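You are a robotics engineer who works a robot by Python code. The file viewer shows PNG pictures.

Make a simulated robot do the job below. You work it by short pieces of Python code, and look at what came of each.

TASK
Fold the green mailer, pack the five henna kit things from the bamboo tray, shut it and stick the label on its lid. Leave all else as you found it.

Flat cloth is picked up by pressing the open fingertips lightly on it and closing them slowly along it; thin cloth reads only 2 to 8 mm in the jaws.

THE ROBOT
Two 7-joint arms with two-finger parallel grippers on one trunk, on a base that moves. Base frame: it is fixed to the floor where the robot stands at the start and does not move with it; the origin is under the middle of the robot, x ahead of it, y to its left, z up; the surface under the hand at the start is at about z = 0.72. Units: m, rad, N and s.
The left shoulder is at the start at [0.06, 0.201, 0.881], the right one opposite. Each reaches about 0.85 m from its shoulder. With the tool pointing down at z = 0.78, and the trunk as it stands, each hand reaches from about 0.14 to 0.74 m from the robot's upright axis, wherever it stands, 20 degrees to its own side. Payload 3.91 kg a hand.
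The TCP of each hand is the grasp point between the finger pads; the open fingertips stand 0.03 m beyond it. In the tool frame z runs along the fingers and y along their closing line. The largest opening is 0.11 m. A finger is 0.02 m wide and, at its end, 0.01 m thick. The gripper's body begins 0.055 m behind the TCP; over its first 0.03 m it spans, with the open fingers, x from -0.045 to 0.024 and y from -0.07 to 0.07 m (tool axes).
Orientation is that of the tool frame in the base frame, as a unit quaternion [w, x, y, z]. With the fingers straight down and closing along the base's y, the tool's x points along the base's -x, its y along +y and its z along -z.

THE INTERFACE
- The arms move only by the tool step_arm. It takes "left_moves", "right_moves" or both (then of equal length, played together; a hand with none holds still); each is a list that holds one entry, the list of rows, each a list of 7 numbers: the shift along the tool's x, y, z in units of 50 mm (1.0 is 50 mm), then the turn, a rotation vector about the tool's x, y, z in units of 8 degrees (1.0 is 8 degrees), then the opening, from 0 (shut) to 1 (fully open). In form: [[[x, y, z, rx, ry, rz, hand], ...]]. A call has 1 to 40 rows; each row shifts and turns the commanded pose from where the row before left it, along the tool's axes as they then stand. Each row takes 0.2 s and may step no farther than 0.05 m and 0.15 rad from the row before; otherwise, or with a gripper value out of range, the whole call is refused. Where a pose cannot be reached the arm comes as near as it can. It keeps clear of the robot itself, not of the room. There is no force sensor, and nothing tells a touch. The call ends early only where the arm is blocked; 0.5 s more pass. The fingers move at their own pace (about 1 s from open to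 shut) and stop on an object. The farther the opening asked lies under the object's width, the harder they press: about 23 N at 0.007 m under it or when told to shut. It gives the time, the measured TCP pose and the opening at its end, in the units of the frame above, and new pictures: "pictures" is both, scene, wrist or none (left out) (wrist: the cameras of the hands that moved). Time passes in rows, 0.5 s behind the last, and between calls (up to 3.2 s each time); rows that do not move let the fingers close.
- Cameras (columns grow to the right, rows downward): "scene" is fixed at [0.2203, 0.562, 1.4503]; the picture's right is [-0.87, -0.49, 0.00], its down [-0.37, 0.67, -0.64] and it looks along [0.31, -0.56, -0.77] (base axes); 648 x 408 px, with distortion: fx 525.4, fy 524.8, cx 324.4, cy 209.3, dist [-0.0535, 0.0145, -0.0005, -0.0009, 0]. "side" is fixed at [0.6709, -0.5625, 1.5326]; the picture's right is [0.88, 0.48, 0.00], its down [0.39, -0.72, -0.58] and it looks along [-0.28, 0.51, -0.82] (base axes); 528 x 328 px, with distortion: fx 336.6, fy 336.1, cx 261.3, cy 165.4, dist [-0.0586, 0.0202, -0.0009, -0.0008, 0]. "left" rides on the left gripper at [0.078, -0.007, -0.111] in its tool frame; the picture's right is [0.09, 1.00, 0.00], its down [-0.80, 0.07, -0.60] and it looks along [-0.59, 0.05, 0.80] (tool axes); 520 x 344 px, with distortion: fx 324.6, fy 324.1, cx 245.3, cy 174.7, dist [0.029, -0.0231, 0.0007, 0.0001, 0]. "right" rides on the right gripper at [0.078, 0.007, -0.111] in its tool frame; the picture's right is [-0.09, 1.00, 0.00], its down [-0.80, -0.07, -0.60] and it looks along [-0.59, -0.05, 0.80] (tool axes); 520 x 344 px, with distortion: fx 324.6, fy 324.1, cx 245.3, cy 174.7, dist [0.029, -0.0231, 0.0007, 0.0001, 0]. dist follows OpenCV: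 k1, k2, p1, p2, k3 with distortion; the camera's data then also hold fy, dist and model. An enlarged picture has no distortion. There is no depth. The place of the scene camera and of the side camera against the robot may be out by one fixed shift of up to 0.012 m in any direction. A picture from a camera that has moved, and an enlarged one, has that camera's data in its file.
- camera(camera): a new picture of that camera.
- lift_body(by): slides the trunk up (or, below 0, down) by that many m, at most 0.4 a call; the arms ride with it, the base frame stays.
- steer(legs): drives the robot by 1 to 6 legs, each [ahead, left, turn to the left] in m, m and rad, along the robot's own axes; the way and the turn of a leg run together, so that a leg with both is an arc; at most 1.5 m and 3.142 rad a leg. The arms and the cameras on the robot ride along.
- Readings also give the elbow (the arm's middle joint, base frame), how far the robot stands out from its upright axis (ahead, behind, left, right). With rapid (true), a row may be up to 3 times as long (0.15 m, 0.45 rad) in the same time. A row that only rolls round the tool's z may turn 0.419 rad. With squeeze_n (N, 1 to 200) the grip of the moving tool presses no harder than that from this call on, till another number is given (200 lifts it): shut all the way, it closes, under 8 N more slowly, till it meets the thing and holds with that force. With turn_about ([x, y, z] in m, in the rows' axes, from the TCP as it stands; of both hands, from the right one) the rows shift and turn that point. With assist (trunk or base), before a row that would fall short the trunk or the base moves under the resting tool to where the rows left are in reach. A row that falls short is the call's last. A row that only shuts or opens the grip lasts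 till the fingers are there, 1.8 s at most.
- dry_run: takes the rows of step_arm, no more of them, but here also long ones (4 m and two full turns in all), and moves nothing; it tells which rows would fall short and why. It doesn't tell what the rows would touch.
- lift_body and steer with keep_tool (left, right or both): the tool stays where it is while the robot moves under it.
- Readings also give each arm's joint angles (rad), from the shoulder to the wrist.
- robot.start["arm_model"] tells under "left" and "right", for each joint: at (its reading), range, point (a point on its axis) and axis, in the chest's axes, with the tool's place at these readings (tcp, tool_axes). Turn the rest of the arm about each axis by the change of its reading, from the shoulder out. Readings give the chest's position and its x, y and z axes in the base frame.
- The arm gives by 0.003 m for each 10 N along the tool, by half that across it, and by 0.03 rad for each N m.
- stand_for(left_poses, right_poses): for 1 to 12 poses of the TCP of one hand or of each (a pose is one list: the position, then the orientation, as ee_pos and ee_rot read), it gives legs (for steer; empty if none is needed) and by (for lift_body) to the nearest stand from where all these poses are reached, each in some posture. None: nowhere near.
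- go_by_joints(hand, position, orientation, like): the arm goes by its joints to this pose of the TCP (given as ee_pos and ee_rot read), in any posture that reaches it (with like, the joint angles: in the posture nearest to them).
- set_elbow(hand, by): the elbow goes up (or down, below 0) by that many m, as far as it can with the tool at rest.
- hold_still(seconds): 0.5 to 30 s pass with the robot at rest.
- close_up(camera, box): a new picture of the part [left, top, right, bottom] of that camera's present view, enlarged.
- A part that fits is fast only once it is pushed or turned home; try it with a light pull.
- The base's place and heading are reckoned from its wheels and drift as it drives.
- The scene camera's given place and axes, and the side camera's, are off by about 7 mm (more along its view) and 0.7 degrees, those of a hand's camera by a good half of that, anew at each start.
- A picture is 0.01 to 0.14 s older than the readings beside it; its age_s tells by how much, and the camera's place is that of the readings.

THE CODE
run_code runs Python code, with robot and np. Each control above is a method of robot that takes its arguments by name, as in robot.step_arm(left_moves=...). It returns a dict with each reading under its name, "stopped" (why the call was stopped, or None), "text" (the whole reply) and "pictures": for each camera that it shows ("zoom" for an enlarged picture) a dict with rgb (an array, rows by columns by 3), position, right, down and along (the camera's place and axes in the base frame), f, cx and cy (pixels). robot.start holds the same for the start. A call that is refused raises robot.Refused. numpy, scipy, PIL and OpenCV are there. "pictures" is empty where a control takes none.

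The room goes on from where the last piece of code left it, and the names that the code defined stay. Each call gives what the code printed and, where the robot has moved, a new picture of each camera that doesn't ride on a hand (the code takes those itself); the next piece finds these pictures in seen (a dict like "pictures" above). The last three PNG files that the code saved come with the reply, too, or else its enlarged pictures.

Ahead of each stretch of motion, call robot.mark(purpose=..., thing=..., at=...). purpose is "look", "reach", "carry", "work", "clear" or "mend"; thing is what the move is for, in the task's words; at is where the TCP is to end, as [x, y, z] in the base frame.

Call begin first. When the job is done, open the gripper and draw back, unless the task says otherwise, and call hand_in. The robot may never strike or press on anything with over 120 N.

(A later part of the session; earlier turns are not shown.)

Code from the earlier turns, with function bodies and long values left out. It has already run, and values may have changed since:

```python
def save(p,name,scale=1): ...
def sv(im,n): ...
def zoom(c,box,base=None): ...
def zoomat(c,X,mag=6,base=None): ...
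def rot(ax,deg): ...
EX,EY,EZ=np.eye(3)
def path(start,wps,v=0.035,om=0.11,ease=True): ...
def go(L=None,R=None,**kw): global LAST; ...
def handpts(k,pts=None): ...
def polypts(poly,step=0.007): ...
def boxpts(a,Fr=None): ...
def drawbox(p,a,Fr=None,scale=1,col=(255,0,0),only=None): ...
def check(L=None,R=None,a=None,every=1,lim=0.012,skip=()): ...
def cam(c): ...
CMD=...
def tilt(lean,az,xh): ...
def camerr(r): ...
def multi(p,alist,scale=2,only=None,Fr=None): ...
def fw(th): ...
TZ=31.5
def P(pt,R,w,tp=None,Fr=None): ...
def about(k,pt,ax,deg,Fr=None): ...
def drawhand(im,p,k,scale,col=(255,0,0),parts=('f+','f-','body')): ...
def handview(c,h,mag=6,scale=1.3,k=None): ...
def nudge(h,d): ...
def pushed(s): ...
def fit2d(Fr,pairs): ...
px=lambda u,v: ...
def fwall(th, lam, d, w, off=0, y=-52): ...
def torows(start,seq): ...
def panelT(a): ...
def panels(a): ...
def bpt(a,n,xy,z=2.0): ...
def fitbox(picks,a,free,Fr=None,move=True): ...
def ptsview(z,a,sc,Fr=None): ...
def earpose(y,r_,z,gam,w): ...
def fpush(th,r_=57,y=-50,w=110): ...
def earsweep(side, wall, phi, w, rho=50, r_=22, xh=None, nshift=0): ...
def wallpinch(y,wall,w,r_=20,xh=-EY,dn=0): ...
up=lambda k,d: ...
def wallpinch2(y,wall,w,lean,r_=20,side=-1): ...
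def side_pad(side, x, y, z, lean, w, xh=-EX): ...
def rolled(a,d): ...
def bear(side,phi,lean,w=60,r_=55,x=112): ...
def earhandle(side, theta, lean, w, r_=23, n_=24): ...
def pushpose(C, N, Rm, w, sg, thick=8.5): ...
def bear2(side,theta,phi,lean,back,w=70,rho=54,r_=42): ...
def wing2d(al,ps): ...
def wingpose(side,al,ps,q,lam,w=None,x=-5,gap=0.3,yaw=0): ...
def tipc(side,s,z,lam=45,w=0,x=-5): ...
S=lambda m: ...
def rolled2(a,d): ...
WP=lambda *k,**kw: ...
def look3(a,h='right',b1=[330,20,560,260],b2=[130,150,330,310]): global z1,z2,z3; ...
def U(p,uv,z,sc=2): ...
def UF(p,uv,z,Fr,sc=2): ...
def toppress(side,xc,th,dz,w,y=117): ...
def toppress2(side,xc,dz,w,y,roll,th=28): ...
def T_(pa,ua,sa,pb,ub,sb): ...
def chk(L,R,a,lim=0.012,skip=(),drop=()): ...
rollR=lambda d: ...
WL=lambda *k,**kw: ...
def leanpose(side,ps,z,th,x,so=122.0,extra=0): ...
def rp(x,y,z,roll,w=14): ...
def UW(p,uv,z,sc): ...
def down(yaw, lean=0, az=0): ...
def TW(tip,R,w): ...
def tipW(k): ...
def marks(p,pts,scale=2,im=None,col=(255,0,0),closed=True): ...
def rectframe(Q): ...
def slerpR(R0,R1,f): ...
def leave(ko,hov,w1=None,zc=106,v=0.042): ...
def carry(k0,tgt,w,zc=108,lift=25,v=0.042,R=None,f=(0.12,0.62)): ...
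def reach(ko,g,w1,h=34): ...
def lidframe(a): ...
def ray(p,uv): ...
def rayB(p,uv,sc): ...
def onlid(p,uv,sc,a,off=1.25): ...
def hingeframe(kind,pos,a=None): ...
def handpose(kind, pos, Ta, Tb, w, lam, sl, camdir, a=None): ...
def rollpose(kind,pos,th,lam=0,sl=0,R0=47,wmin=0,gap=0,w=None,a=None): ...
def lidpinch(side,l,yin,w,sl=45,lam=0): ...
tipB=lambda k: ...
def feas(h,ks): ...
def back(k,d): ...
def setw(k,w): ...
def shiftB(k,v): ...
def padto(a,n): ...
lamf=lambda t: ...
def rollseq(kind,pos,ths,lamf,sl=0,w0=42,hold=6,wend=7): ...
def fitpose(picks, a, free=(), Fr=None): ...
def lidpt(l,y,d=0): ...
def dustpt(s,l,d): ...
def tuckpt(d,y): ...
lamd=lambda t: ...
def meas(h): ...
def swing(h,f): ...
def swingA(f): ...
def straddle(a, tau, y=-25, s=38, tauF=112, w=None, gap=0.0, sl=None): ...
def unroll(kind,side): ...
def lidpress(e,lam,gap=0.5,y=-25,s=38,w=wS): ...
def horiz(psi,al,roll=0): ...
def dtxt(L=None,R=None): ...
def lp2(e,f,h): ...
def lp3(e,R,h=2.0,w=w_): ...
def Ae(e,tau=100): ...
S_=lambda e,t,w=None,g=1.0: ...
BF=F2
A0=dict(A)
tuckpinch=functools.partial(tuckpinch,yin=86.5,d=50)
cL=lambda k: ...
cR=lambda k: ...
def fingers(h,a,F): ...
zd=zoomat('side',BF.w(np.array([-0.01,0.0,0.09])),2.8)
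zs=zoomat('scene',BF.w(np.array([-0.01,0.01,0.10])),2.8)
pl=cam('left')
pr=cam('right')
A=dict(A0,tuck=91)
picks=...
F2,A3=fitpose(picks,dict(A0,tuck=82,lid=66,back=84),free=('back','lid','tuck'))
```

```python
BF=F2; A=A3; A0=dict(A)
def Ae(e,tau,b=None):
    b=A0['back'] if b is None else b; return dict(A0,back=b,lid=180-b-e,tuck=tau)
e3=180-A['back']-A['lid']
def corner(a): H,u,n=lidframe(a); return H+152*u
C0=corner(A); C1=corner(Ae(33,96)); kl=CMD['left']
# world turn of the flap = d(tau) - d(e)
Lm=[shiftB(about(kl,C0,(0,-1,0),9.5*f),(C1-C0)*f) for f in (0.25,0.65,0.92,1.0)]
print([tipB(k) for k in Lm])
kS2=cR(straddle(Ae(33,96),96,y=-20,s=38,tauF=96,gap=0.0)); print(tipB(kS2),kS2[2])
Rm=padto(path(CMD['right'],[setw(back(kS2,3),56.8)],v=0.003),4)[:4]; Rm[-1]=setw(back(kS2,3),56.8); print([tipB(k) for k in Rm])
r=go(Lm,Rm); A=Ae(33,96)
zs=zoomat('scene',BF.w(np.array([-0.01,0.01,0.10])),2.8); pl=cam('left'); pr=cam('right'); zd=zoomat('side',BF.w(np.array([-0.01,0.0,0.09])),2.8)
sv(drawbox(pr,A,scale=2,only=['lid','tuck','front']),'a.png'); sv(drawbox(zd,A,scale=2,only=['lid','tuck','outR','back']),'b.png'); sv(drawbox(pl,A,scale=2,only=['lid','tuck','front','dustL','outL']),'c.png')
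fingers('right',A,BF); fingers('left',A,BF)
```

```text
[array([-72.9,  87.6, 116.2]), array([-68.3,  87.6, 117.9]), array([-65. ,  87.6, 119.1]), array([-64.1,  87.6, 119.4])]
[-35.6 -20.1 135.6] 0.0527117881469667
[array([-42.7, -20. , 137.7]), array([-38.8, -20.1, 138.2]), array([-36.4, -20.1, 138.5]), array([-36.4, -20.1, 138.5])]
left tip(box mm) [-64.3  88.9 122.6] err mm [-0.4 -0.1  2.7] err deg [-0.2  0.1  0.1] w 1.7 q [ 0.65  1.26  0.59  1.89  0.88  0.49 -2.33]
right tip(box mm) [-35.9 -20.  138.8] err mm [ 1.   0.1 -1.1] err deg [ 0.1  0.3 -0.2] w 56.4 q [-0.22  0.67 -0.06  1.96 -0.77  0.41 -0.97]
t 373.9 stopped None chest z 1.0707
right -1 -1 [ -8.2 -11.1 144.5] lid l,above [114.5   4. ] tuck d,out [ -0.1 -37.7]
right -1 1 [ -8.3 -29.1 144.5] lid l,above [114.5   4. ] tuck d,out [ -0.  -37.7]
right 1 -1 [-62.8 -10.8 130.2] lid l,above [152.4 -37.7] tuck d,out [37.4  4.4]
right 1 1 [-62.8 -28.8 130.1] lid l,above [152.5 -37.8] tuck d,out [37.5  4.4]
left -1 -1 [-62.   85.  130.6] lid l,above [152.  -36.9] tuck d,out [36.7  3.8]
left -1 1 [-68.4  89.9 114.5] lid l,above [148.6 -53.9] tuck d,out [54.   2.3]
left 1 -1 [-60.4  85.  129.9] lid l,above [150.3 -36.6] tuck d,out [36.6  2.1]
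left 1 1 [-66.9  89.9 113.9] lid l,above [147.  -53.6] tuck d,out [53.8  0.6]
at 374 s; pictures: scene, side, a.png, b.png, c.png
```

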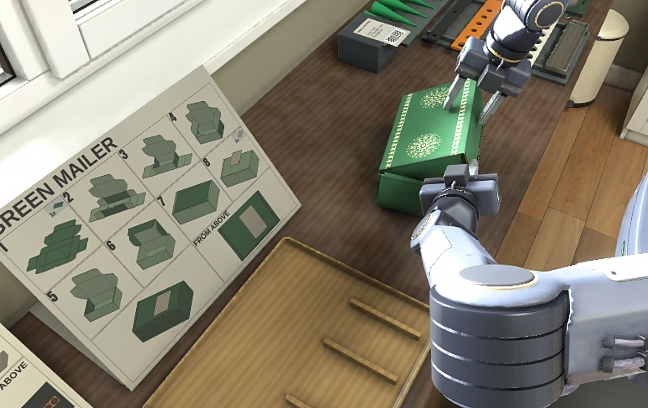

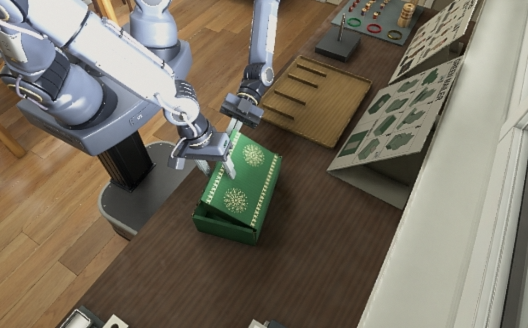

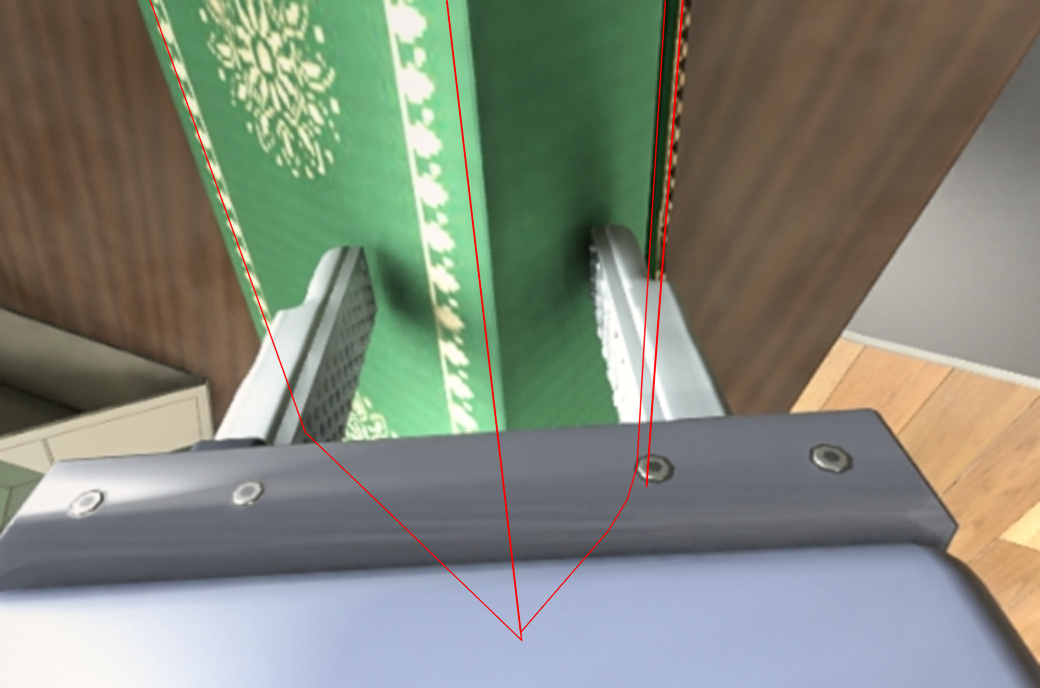

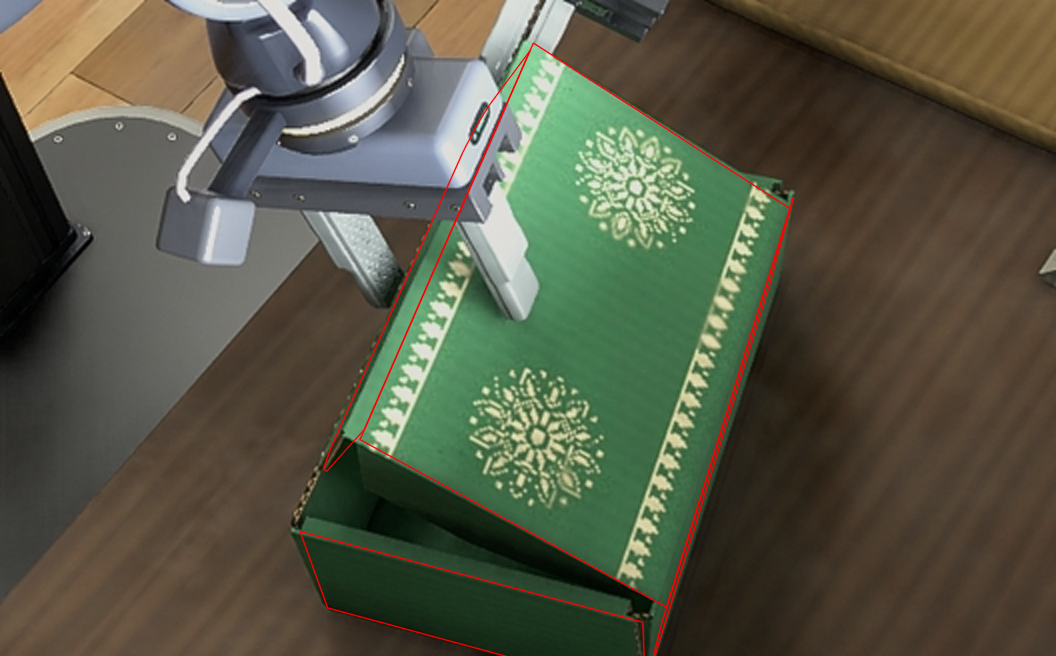

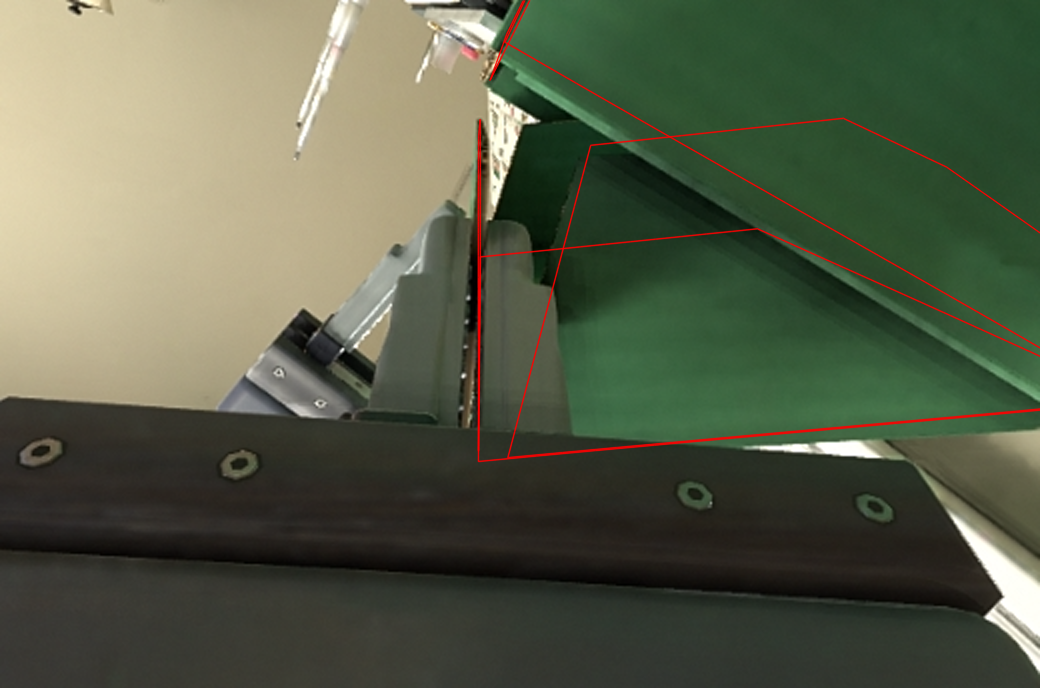

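```python
save(zs,'a.png',2); save(zd,'b.png',2); save(pl,'c.png',2)
```

```text
at 374 s; pictures: a.png, b.png, c.png
```

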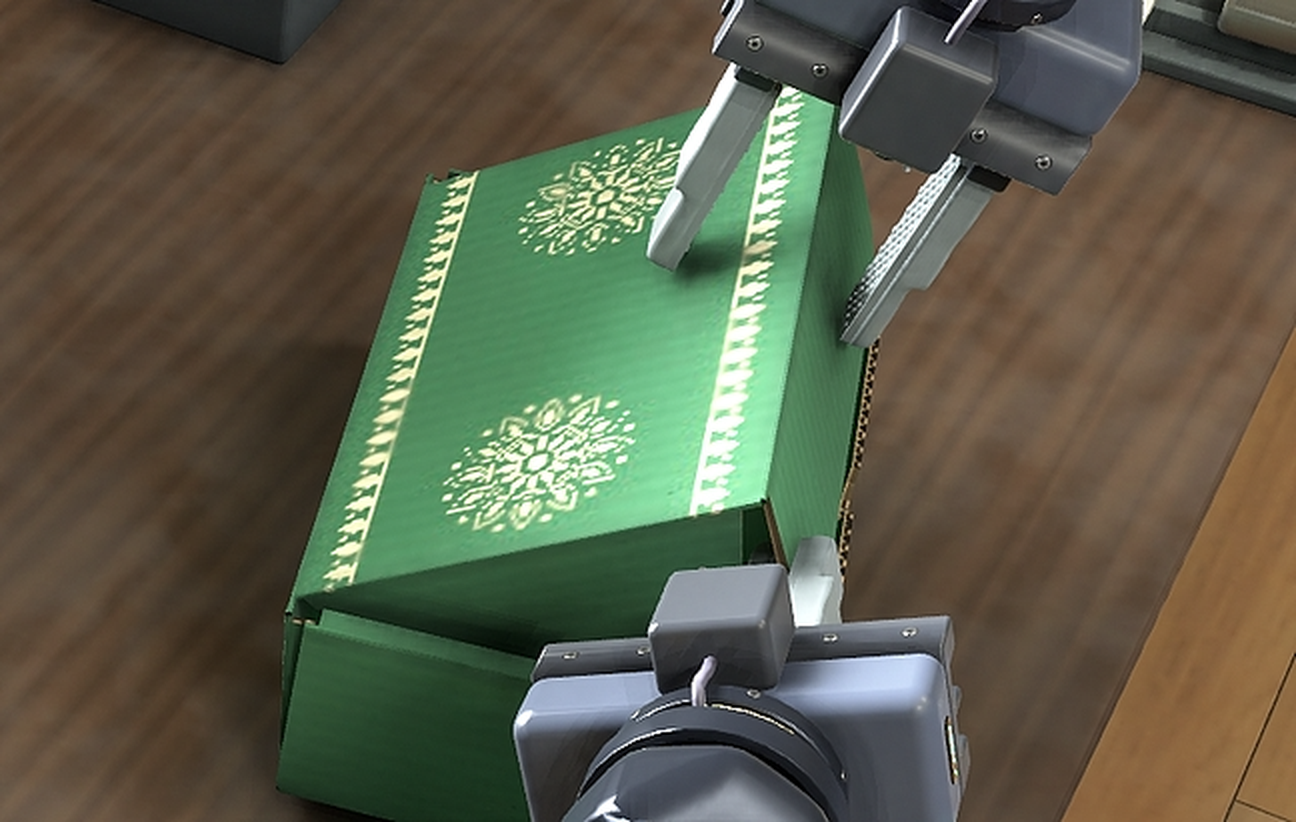

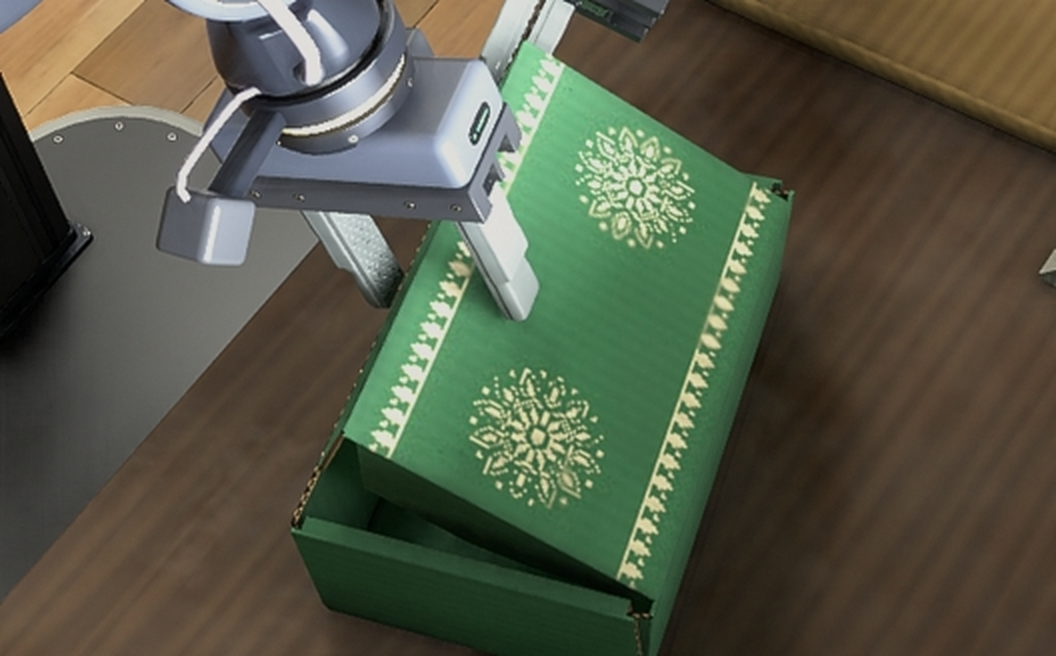

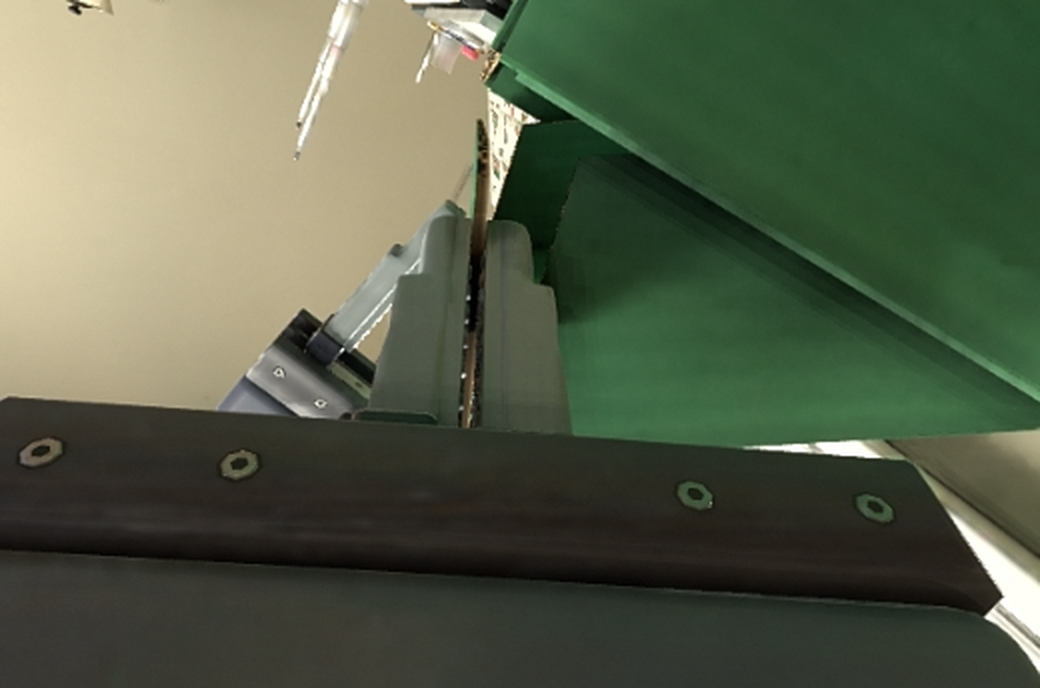

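```python
def tipped(f):
    def g(a):
        X=np.array(f(a) if callable(f) else f,float); O=np.array([-78,0,0.]); return O+rot(-EY,a['tip'])@(X-O)
    return g
picks=[(zd,2,lidpt(152.5,110.5,-0.5),(526,42)),(zd,2,lidpt(152.5,-110.5,-0.5),(342,433)),(zd,2,(-78.7,-121.5,79.5),(291,531)),(zd,2,(-78,-121.2,1),(327,608)),(zd,2,lidpt(1,-110.5,-0.5),(655,602)),
       (zs,2,lidpt(152.5,110.5,-0.5),(765,498)),(zs,2,(78,121.2,1),(277,788)),(zs,2,lidpt(1,110.5,-0.5),(299,597)),(pl,2,tuckpt(72,-86),(479,121))]
F3,A3=fitpose([(p,s,tipped(f),uv) for p,s,f,uv in picks],dict(A,tuck=99,tip=2),free=('back','lid','tuck','tip'))
print(F3.o,np.degrees(F3.a),{k:round(A3[k],1) for k in ('back','lid','tuck','tip')})
print('corner',tipped(lidpt(152,0))(A3),'hinge',tipped(lidpt(0,0))(A3),'tucktip',tipped(tuckpt(72,0))(A3),'wall top',tipped((-77.6,0,79))(A3))
class TF:   # tipped frame
    def __init__(s,F,t): s.Q=rot(-EY,t); s.O=np.array([-0.078,0,0]); s.F=F; s.R=F.R@s.Q; s.o=F.o; s.a=F.a
    def w(s,X): return s.F.w(s.O+(np.array(X)-s.O)@s.Q.T)
    def l(s,X): return s.O+(s.F.l(X)-s.O)@s.Q
FT=TF(F3,A3['tip'])
fingers('right',A3,FT); fingers('left',A3,FT)
try: sv(drawbox(pr,A3,FT,scale=2,only=['lid','tuck','front']),'a.png')
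except Exception as e: print(e)
```

```text
[ 1.91 -0.24 -0.68  1.2  -1.32  0.15 -0.11] [-1.5 -5.4  0.6  0.3  1.   1.1 -0.3  1.1 -0.8 -0.4 -1.2 -2.2  1.   0.2 -1.5 -0.   0.5 -5.1]
[ 0.3925 -0.1814  0.718 ] 12.29797224022211 {'back': np.float64(84.9), 'lid': np.float64(62.0), 'tuck': np.float64(99.2), 'tip': np.float64(1.9)}
corner [-48.7027   0.     163.0444] hinge [81.2793  0.     84.2492] tucktip [-75.7567   0.      96.3205] wall top [-80.212   0.     78.97 ]
right -1 -1 [ -5.2 -10.5 142.2] lid l,above [109.2   4.3] tuck d,out [  2.6 -42.9]
right -1 1 [ -5.  -28.5 142.1] lid l,above [109.1   4.3] tuck d,out [  2.6 -43.1]
right 1 -1 [-60.1 -10.9 129.7] lid l,above [148.4 -36.3] tuck d,out [36.4  2.2]
right 1 1 [-60.  -28.9 129.6] lid l,above [148.3 -36.2] tuck d,out [36.3  2.1]
left -1 -1 [-60.5  84.9 130. ] lid l,above [148.9 -36.1] tuck d,out [36.1  2.7]
left -1 1 [-67.5  89.8 114.2] lid l,above [146.2 -53.2] tuck d,out [53.5  2.7]
left 1 -1 [-58.9  84.9 129.4] lid l,above [147.2 -35.8] tuck d,out [36.1  1. ]
left 1 1 [-66.   89.8 113.5] lid l,above [144.5 -52.9] tuck d,out [53.5  1. ]
at 374 s; pictures: a.png
```

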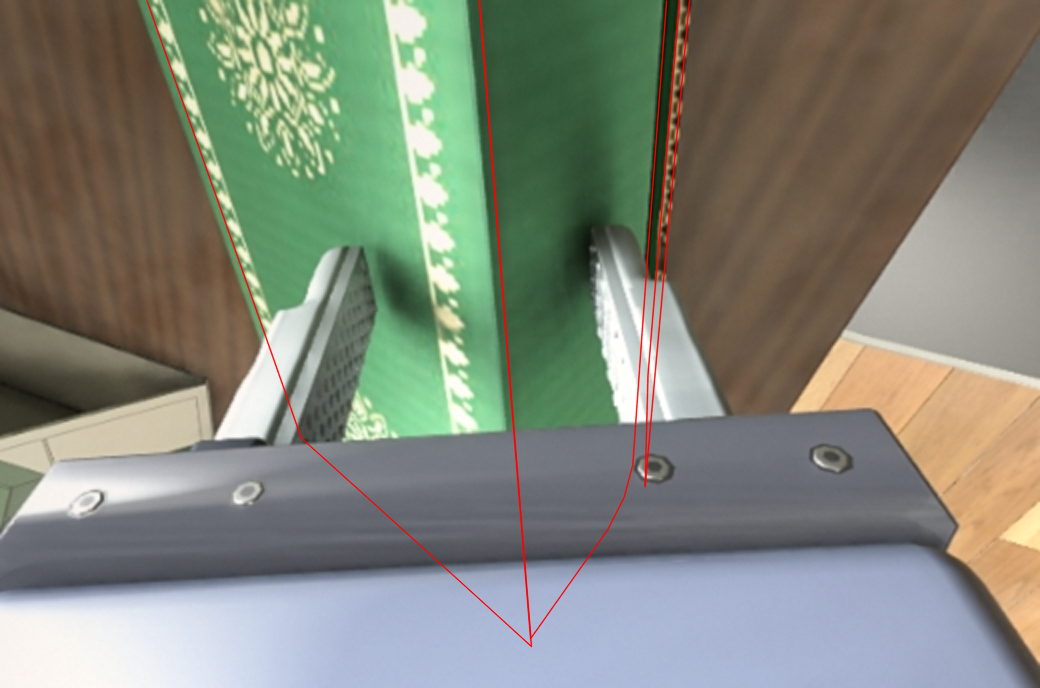

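```python
r=go(None,[setw(CMD['right'],48.8)]*2)
pr=cam('right'); pl=cam('left')
sv(drawbox(pr,A3,FT,scale=2,only=['lid','tuck','front']),'a.png'); sv(drawbox(pl,A3,FT,scale=2,only=['lid','tuck','front','dustL','outL']),'c.png')
fingers('right',A3,FT)
```

```text
left tip(box mm) [-63.7  88.8 122.7] err mm [ 0.1 -0.3  2.8] err deg [-0.2  0.2  0.2] w 1.7 q [ 0.65  1.26  0.59  1.89  0.88  0.49 -2.33]
right tip(box mm) [-36.1 -20.2 139.3] err mm [ 0.9 -0.2 -0.6] err deg [ 0.2  0.3 -0.2] w 49.5 q [-0.21  0.67 -0.06  1.96 -0.76  0.41 -0.98]
t 374.6 stopped None chest z 1.0707
right -1 -1 [ -8.7 -10.8 141.9] lid l,above [112.    2.1] tuck d,out [  4.3 -39.8]
right -1 1 [ -8.5 -28.8 141.8] lid l,above [111.9   2.1] tuck d,out [  4.3 -40. ]
right 1 -1 [-57.  -11.1 131. ] lid l,above [146.5 -33.4] tuck d,out [33.9 -0.1]
right 1 1 [-56.8 -29.1 130.9] lid l,above [146.3 -33.4] tuck d,out [33.9 -0.3]
at 375 s; pictures: scene, side, a.png, c.png
```

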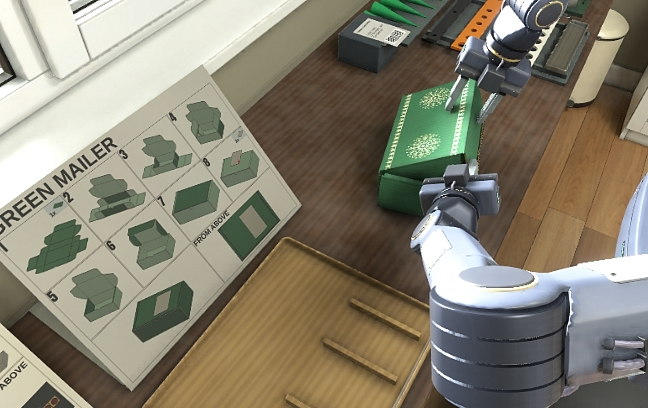

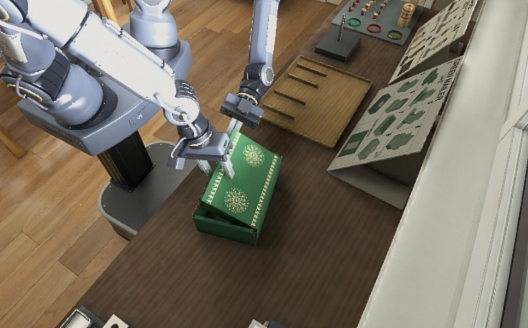

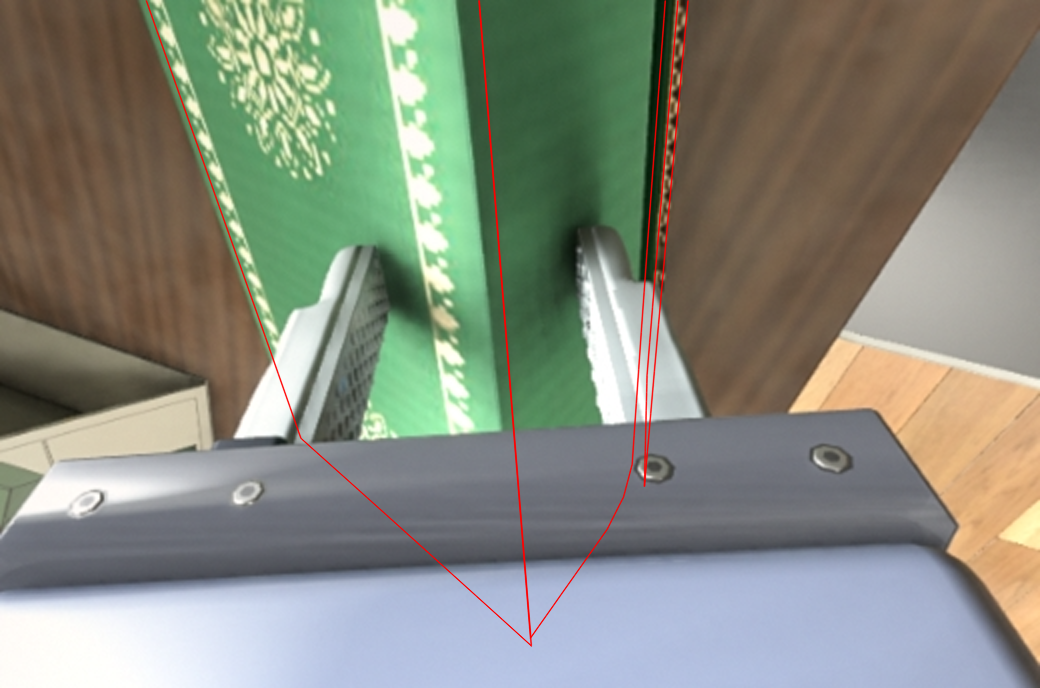

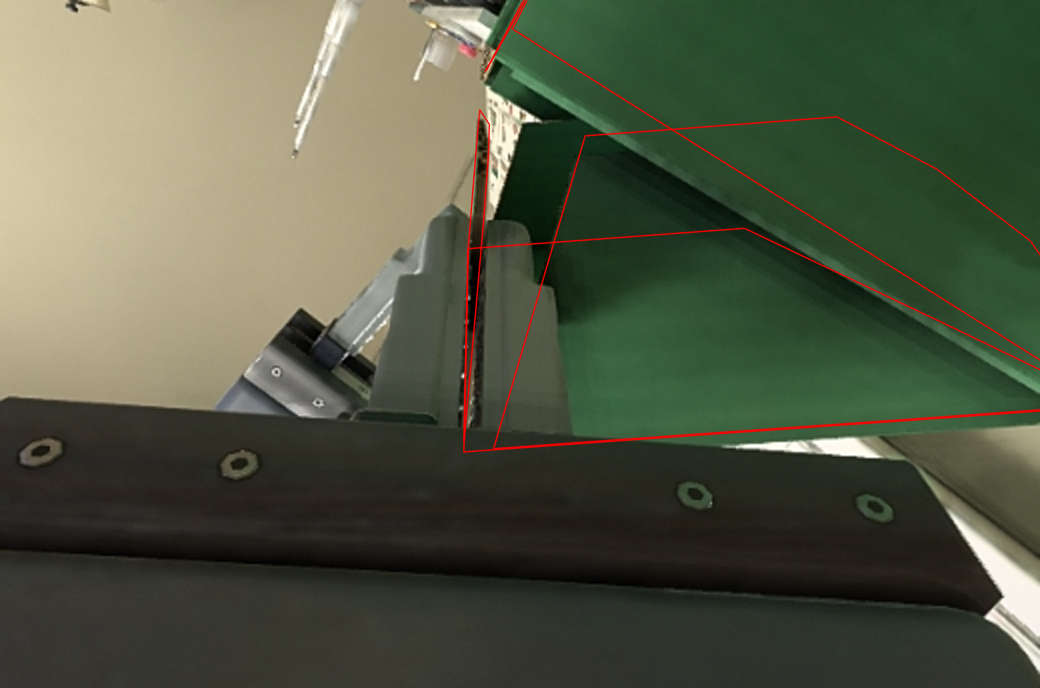

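```python
r=go([setw(CMD['left'],5.5)]*2,None)
pr=cam('right'); zl_=zoom('left',[150,20,350,220]); zs=zoomat('scene',BF.w(np.array([-0.01,0.01,0.10])),2.8)
sv(drawbox(pr,A3,FT,scale=2,only=['lid','tuck','front']),'a.png'); sv(drawbox(zl_,A3,FT,scale=2,only=['lid','tuck','front','dustL','outL']),'c.png'); sv(drawbox(zs,A3,FT,scale=2,only=['lid','tuck','back','outL']),'b.png')
```

```text
left tip(box mm) [-63.8  88.5 122.6] err mm [ 0.1 -0.5  2.7] err deg [-0.1  0.5  0.2] w 5.0 q [ 0.65  1.26  0.59  1.89  0.88  0.49 -2.33]
right tip(box mm) [-35.8 -20.2 139.2] err mm [ 1.1 -0.2 -0.7] err deg [ 0.2  0.2 -0. ] w 49.7 q [-0.22  0.67 -0.06  1.96 -0.77  0.41 -0.98]
t 375.7 stopped None chest z 1.0707
at 376 s; pictures: scene, side, a.png, c.png, b.png
```

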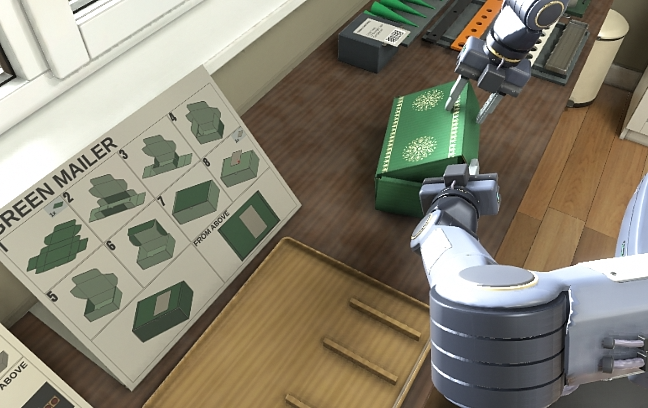

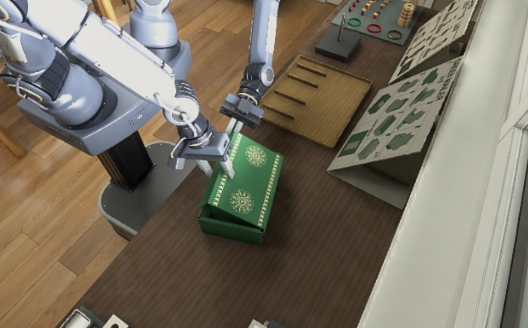

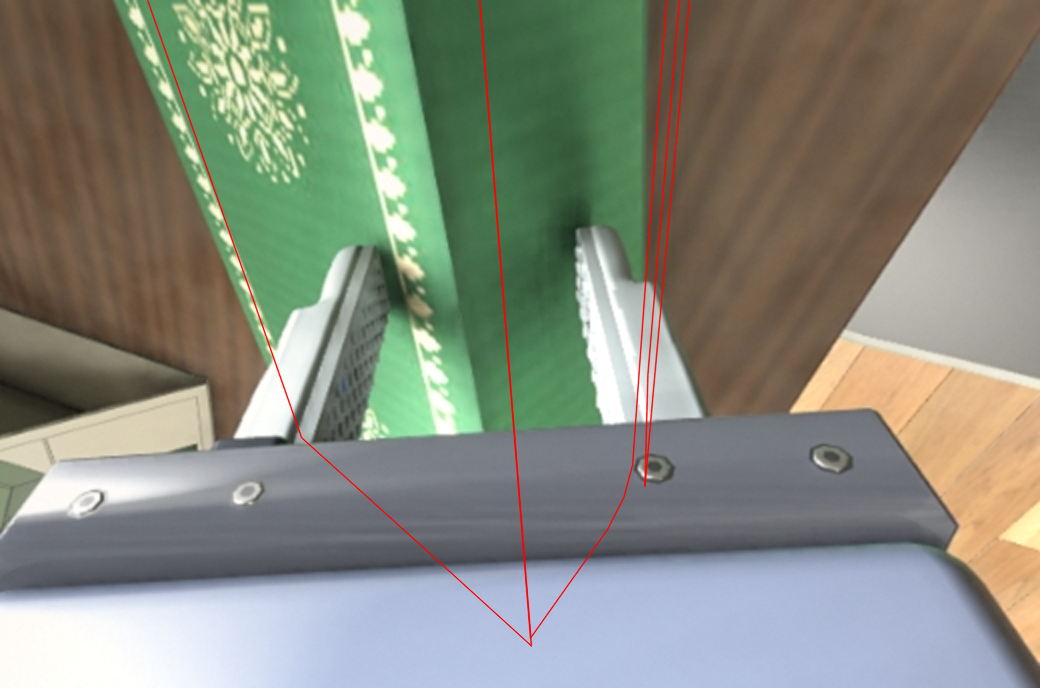

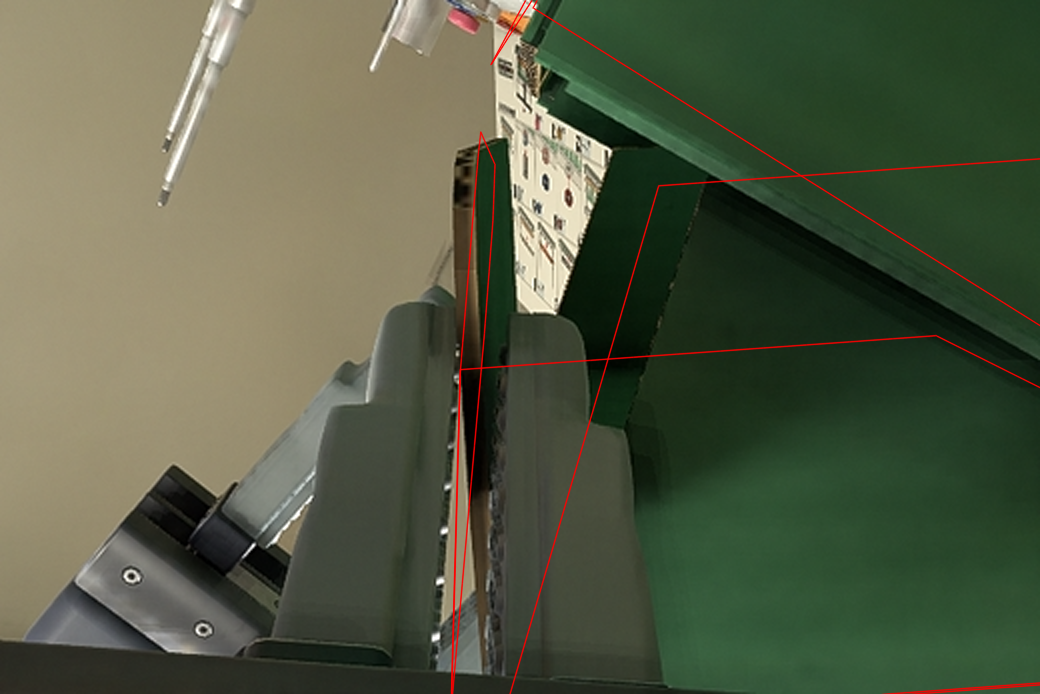

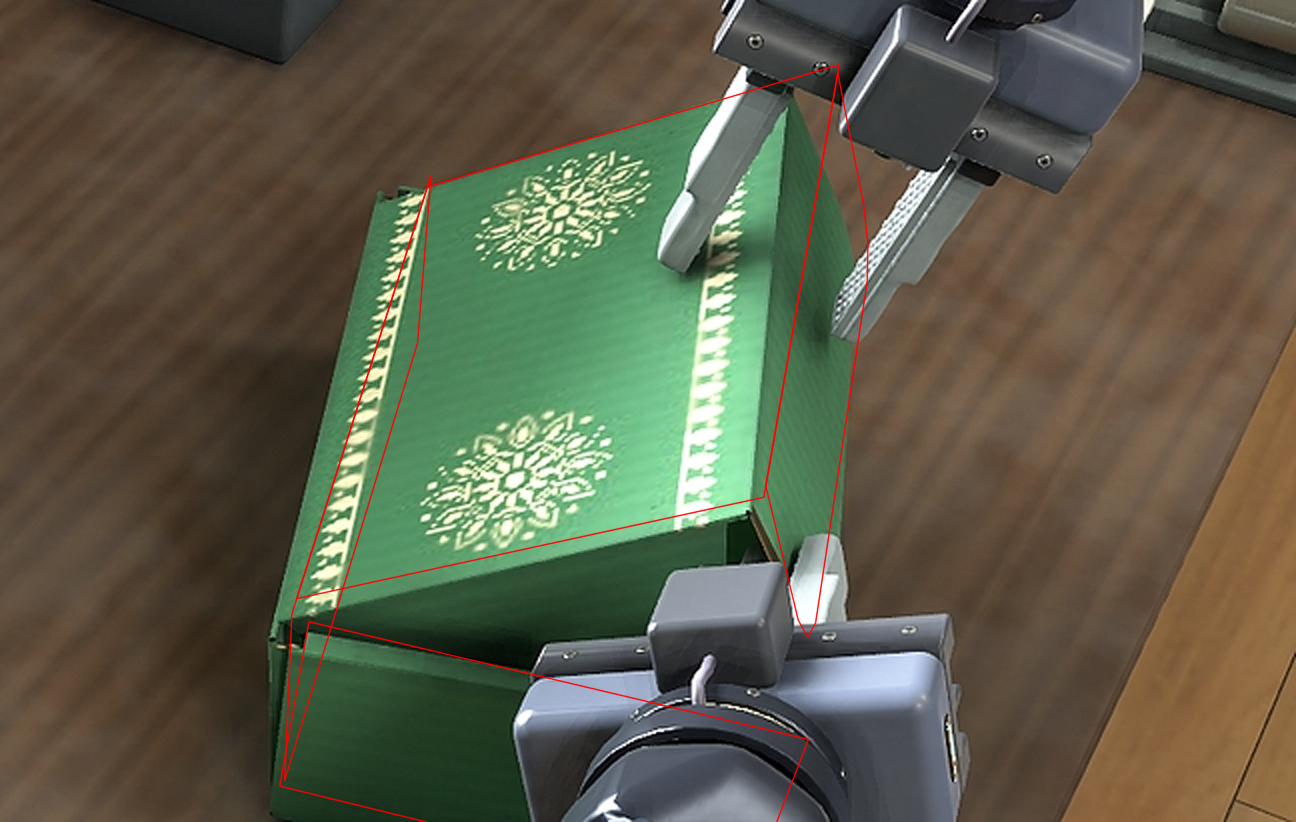

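```python
zd=zoomat('side',BF.w(np.array([-0.01,0.0,0.09])),2.8); pl=cam('left')
save(zd,'a.png',2); save(zs,'b.png',2)
```

```text
at 376 s; pictures: a.png, b.png
```

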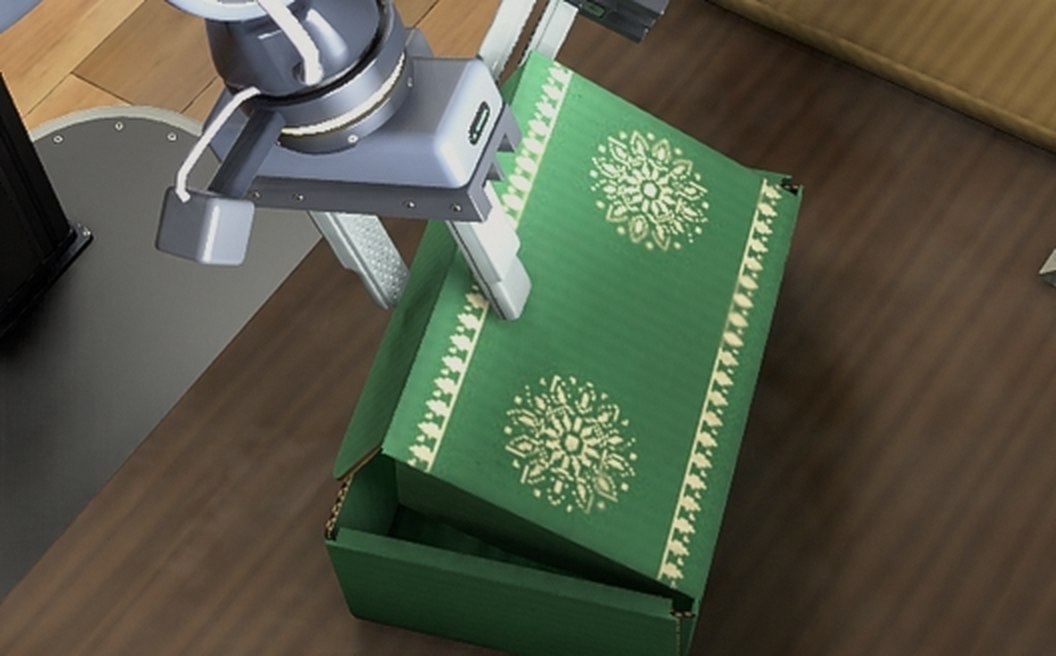

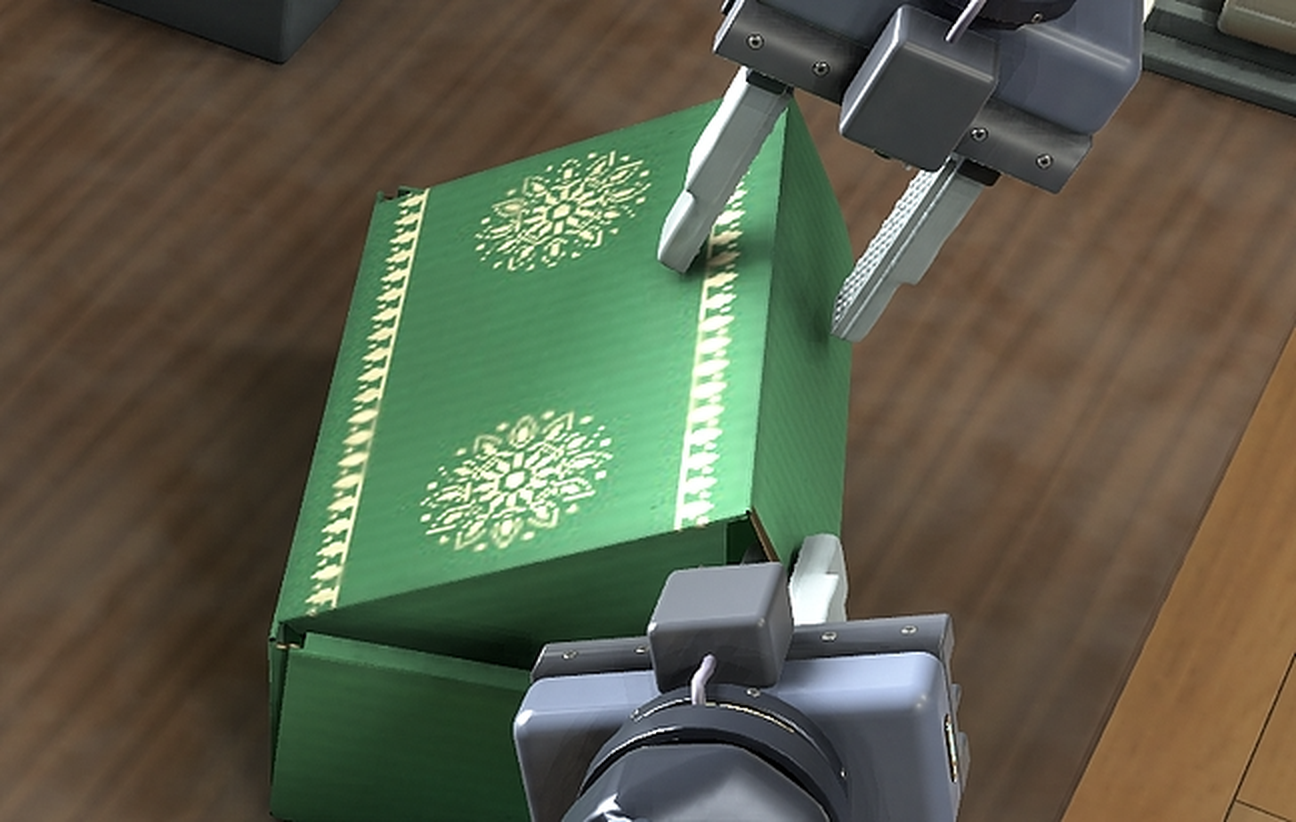

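```python
picks=[(zd,2,lidpt(152.5,110.5,-0.5),(533,49)),(zd,2,lidpt(152.5,-110.5,-0.5),(382,449)),(zd,2,(-78.7,-121.5,79.5),(325,543)),(zd,2,(-78,-121.2,1),(351,616)),(zd,2,lidpt(1,-110.5,-0.5),(696,599)),(zd,2,tuckpt(66,-99),(336,476)),
       (zs,2,lidpt(152.5,110.5,-0.5),(750,512)),(zs,2,(78,121.2,1),(271,815)),(zs,2,lidpt(1,110.5,-0.5),(279,622)),(zl_,2,tuckpt(72,-86),(500,140))]
F2,A3=fitpose(picks,dict(A0,tuck=90,lid=64,back=84),free=('back','lid','tuck'))
print(F2.o,np.degrees(F2.a),A3['back'],A3['lid'],A3['tuck'],'e',180-A3['back']-A3['lid'],np.round(tuckpt(72,0)(A3),1),corner(A3))
fingers('right',A3,F2); fingers('left',A3,F2)
m=meas('left'); print(np.round(F2.R.T@m[1],3), np.round(F2.R.T@CMD['left'][1],3))
sv(drawbox(pr,A3,F2,scale=2,only=['lid','tuck']),'a.png'); sv(drawbox(zl_,A3,F2,scale=2,only=['lid','tuck','front','dustL','outL']),'c.png')
```

```text
[7.54 4.43 2.53 0.4  0.54 1.05] [-0.2 -3.6  0.3 -0.8  0.3  0.2  1.6  2.2 -0.4  0.6 -0.3 -0.2 -2.9 -2.5  1.5 -0.1  0.7  1.8  0.  -3.7]
[ 0.3982 -0.1767  0.718 ] 15.506210665120422 84.39547422994522 64.53922652168532 91.04595757299955 e 31.065299248369456 [-81.6   0.   95. ] [-45.5825   0.     157.3114]
right -1 -1 [-20.4 -13.  144.1] lid l,above [123.6   1.7] tuck d,out [ -1.2 -28.4]
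right -1 1 [-21.2 -31.  144.1] lid l,above [124.2   1.3] tuck d,out [ -0.8 -27.8]
right 1 -1 [-68.4 -10.8 131.4] lid l,above [158.1 -33.9] tuck d,out [33.8  6.8]
right 1 1 [-69.2 -28.8 131.4] lid l,above [158.8 -34.4] tuck d,out [34.3  7.4]
left -1 -1 [-67.7  85.  131.1] lid l,above [157.4 -33.8] tuck d,out [33.7  6. ]
left -1 1 [-74.   90.3 115.1] lid l,above [154.6 -50.8] tuck d,out [50.8  3.5]
left 1 -1 [-63.1  84.8 129.2] lid l,above [152.5 -33.1] tuck d,out [33.1  1.1]
left 1 1 [-69.4  90.1 113.2] lid l,above [149.7 -50.1] tuck d,out [50.1 -1.4]
[[-0.353  0.923 -0.152]
 [ 0.293 -0.045 -0.955]
 [-0.889 -0.381 -0.255]] [[-0.344  0.927 -0.153]
 [ 0.295 -0.048 -0.954]
 [-0.892 -0.373 -0.257]]
at 376 s; pictures: a.png, c.png
```

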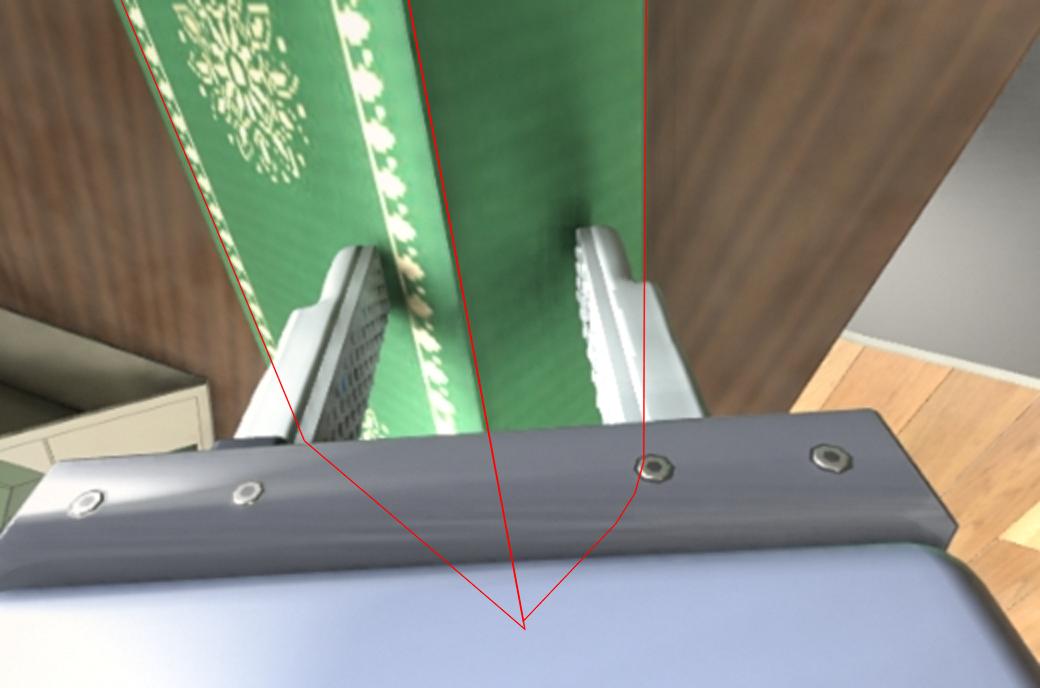

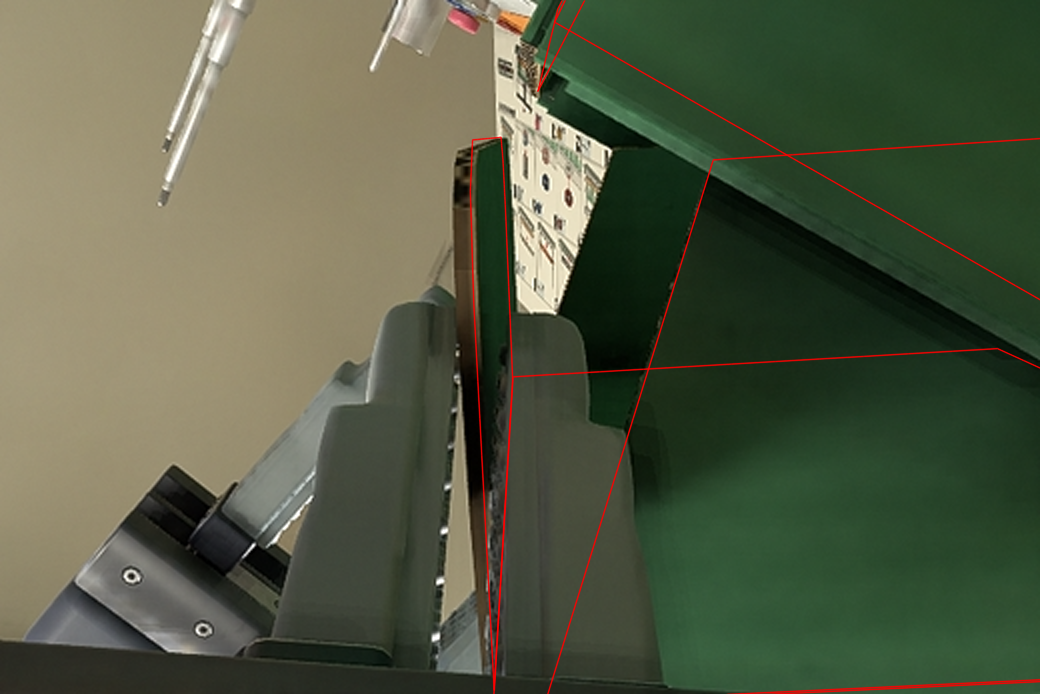

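```python
BF=F2; A=A3; A0=dict(A)
offL=np.array([0.0001,-0.0004,0.0027])
def TP(e,tau,w=0,dx=0,off=0): return cL(shiftB(tuckpinch(tau,w,off,yin=87.5,d=42,sl=17.2,a=Ae(e,tau)),[dx,0,0]))
print(tipB(CMD['left']),tipB(TP(31,100)),tipB(TP(28.7,100,dx=2)),tipB(TP(21.5,100,dx=2.5)))
L1=path(setw(CMD['left'],0),[TP(30.7,100,dx=0.5),TP(28.8,100,dx=2.2)],v=0.004)
L2=[TP(e,100,dx=2.5) for e in (27.8,26,23.8,22.2,21.5)]
kRh=setw(up(CMD['right'],14),66)
check(L1+L2,[kRh]*len(L1+L2),[Ae(30,100)]*len(L1)+[Ae(e,100) for e in (27.8,26,23.8,22.2,21.5)],1,0.03); print(len(L1),dtxt(L1+L2,None))
```

```text
[-68.6  88.1 119.4] [-60.7  87.9 115.3] [-60.2  87.9 109.4] [-62.7  87.9  90.7]
rows 9 joint margin {'left': [np.float64(0.55), 7, 8], 'right': [np.float64(0.7), 4, 8]} end q {'left': [0.8, 1.42, 0.72, 1.9, 0.7, 0.27, -2.45], 'right': [-0.2, 0.63, -0.04, 1.96, -0.75, 0.45, -1.0]}
  near: left/f+/tuck -4.5@0, left/f-/tuck -3.3@3, left/F+/dustL -1.0@8, left/F-/tuck -0.9@8, left/f+/dustL -0.2@4, left/F+/tuck 0.0@0, left/F+/spL 4.9@8, left/F+/inL 5.1@8, left/F+/outL 6.3@8, left/f+/spL 6.6@8, left/f+/inL 6.6@8, left/f-/front 7.2@8, left/F-/spL 7.5@8, left/F-/inL 7.9@8, left/f-/spL 8.4@8, left/F-/dustL 8.6@4, left/f-/dustL 8.6@4, left/f-/inL 8.7@8, left/F-/outL 9.1@8, left/F+/feL 9.8@8, left/F-/front 10.6@8, left/f+/feL 11.6@8, left/f+/outL 11.8@8, left/F-/feL 11.8@8, left/f-/outL 12.5@8, left/f-/feL 13.0@8, left/f+/front 14.5@8, left/F+/front 16.8@8, left/F+/lid 20.0@0, left/table 20.1@8, left/F-/lid 22.2@0, right/f-/lid 22.9@0, right/f+/lid 23.3@7, right/f+/tuck 23.4@7, left/f+/lid 24.7@1, left/f-/lid 25.8@0
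4 dry 9 rows: every row is in reach
at 376 s; pictures: scene, side
```

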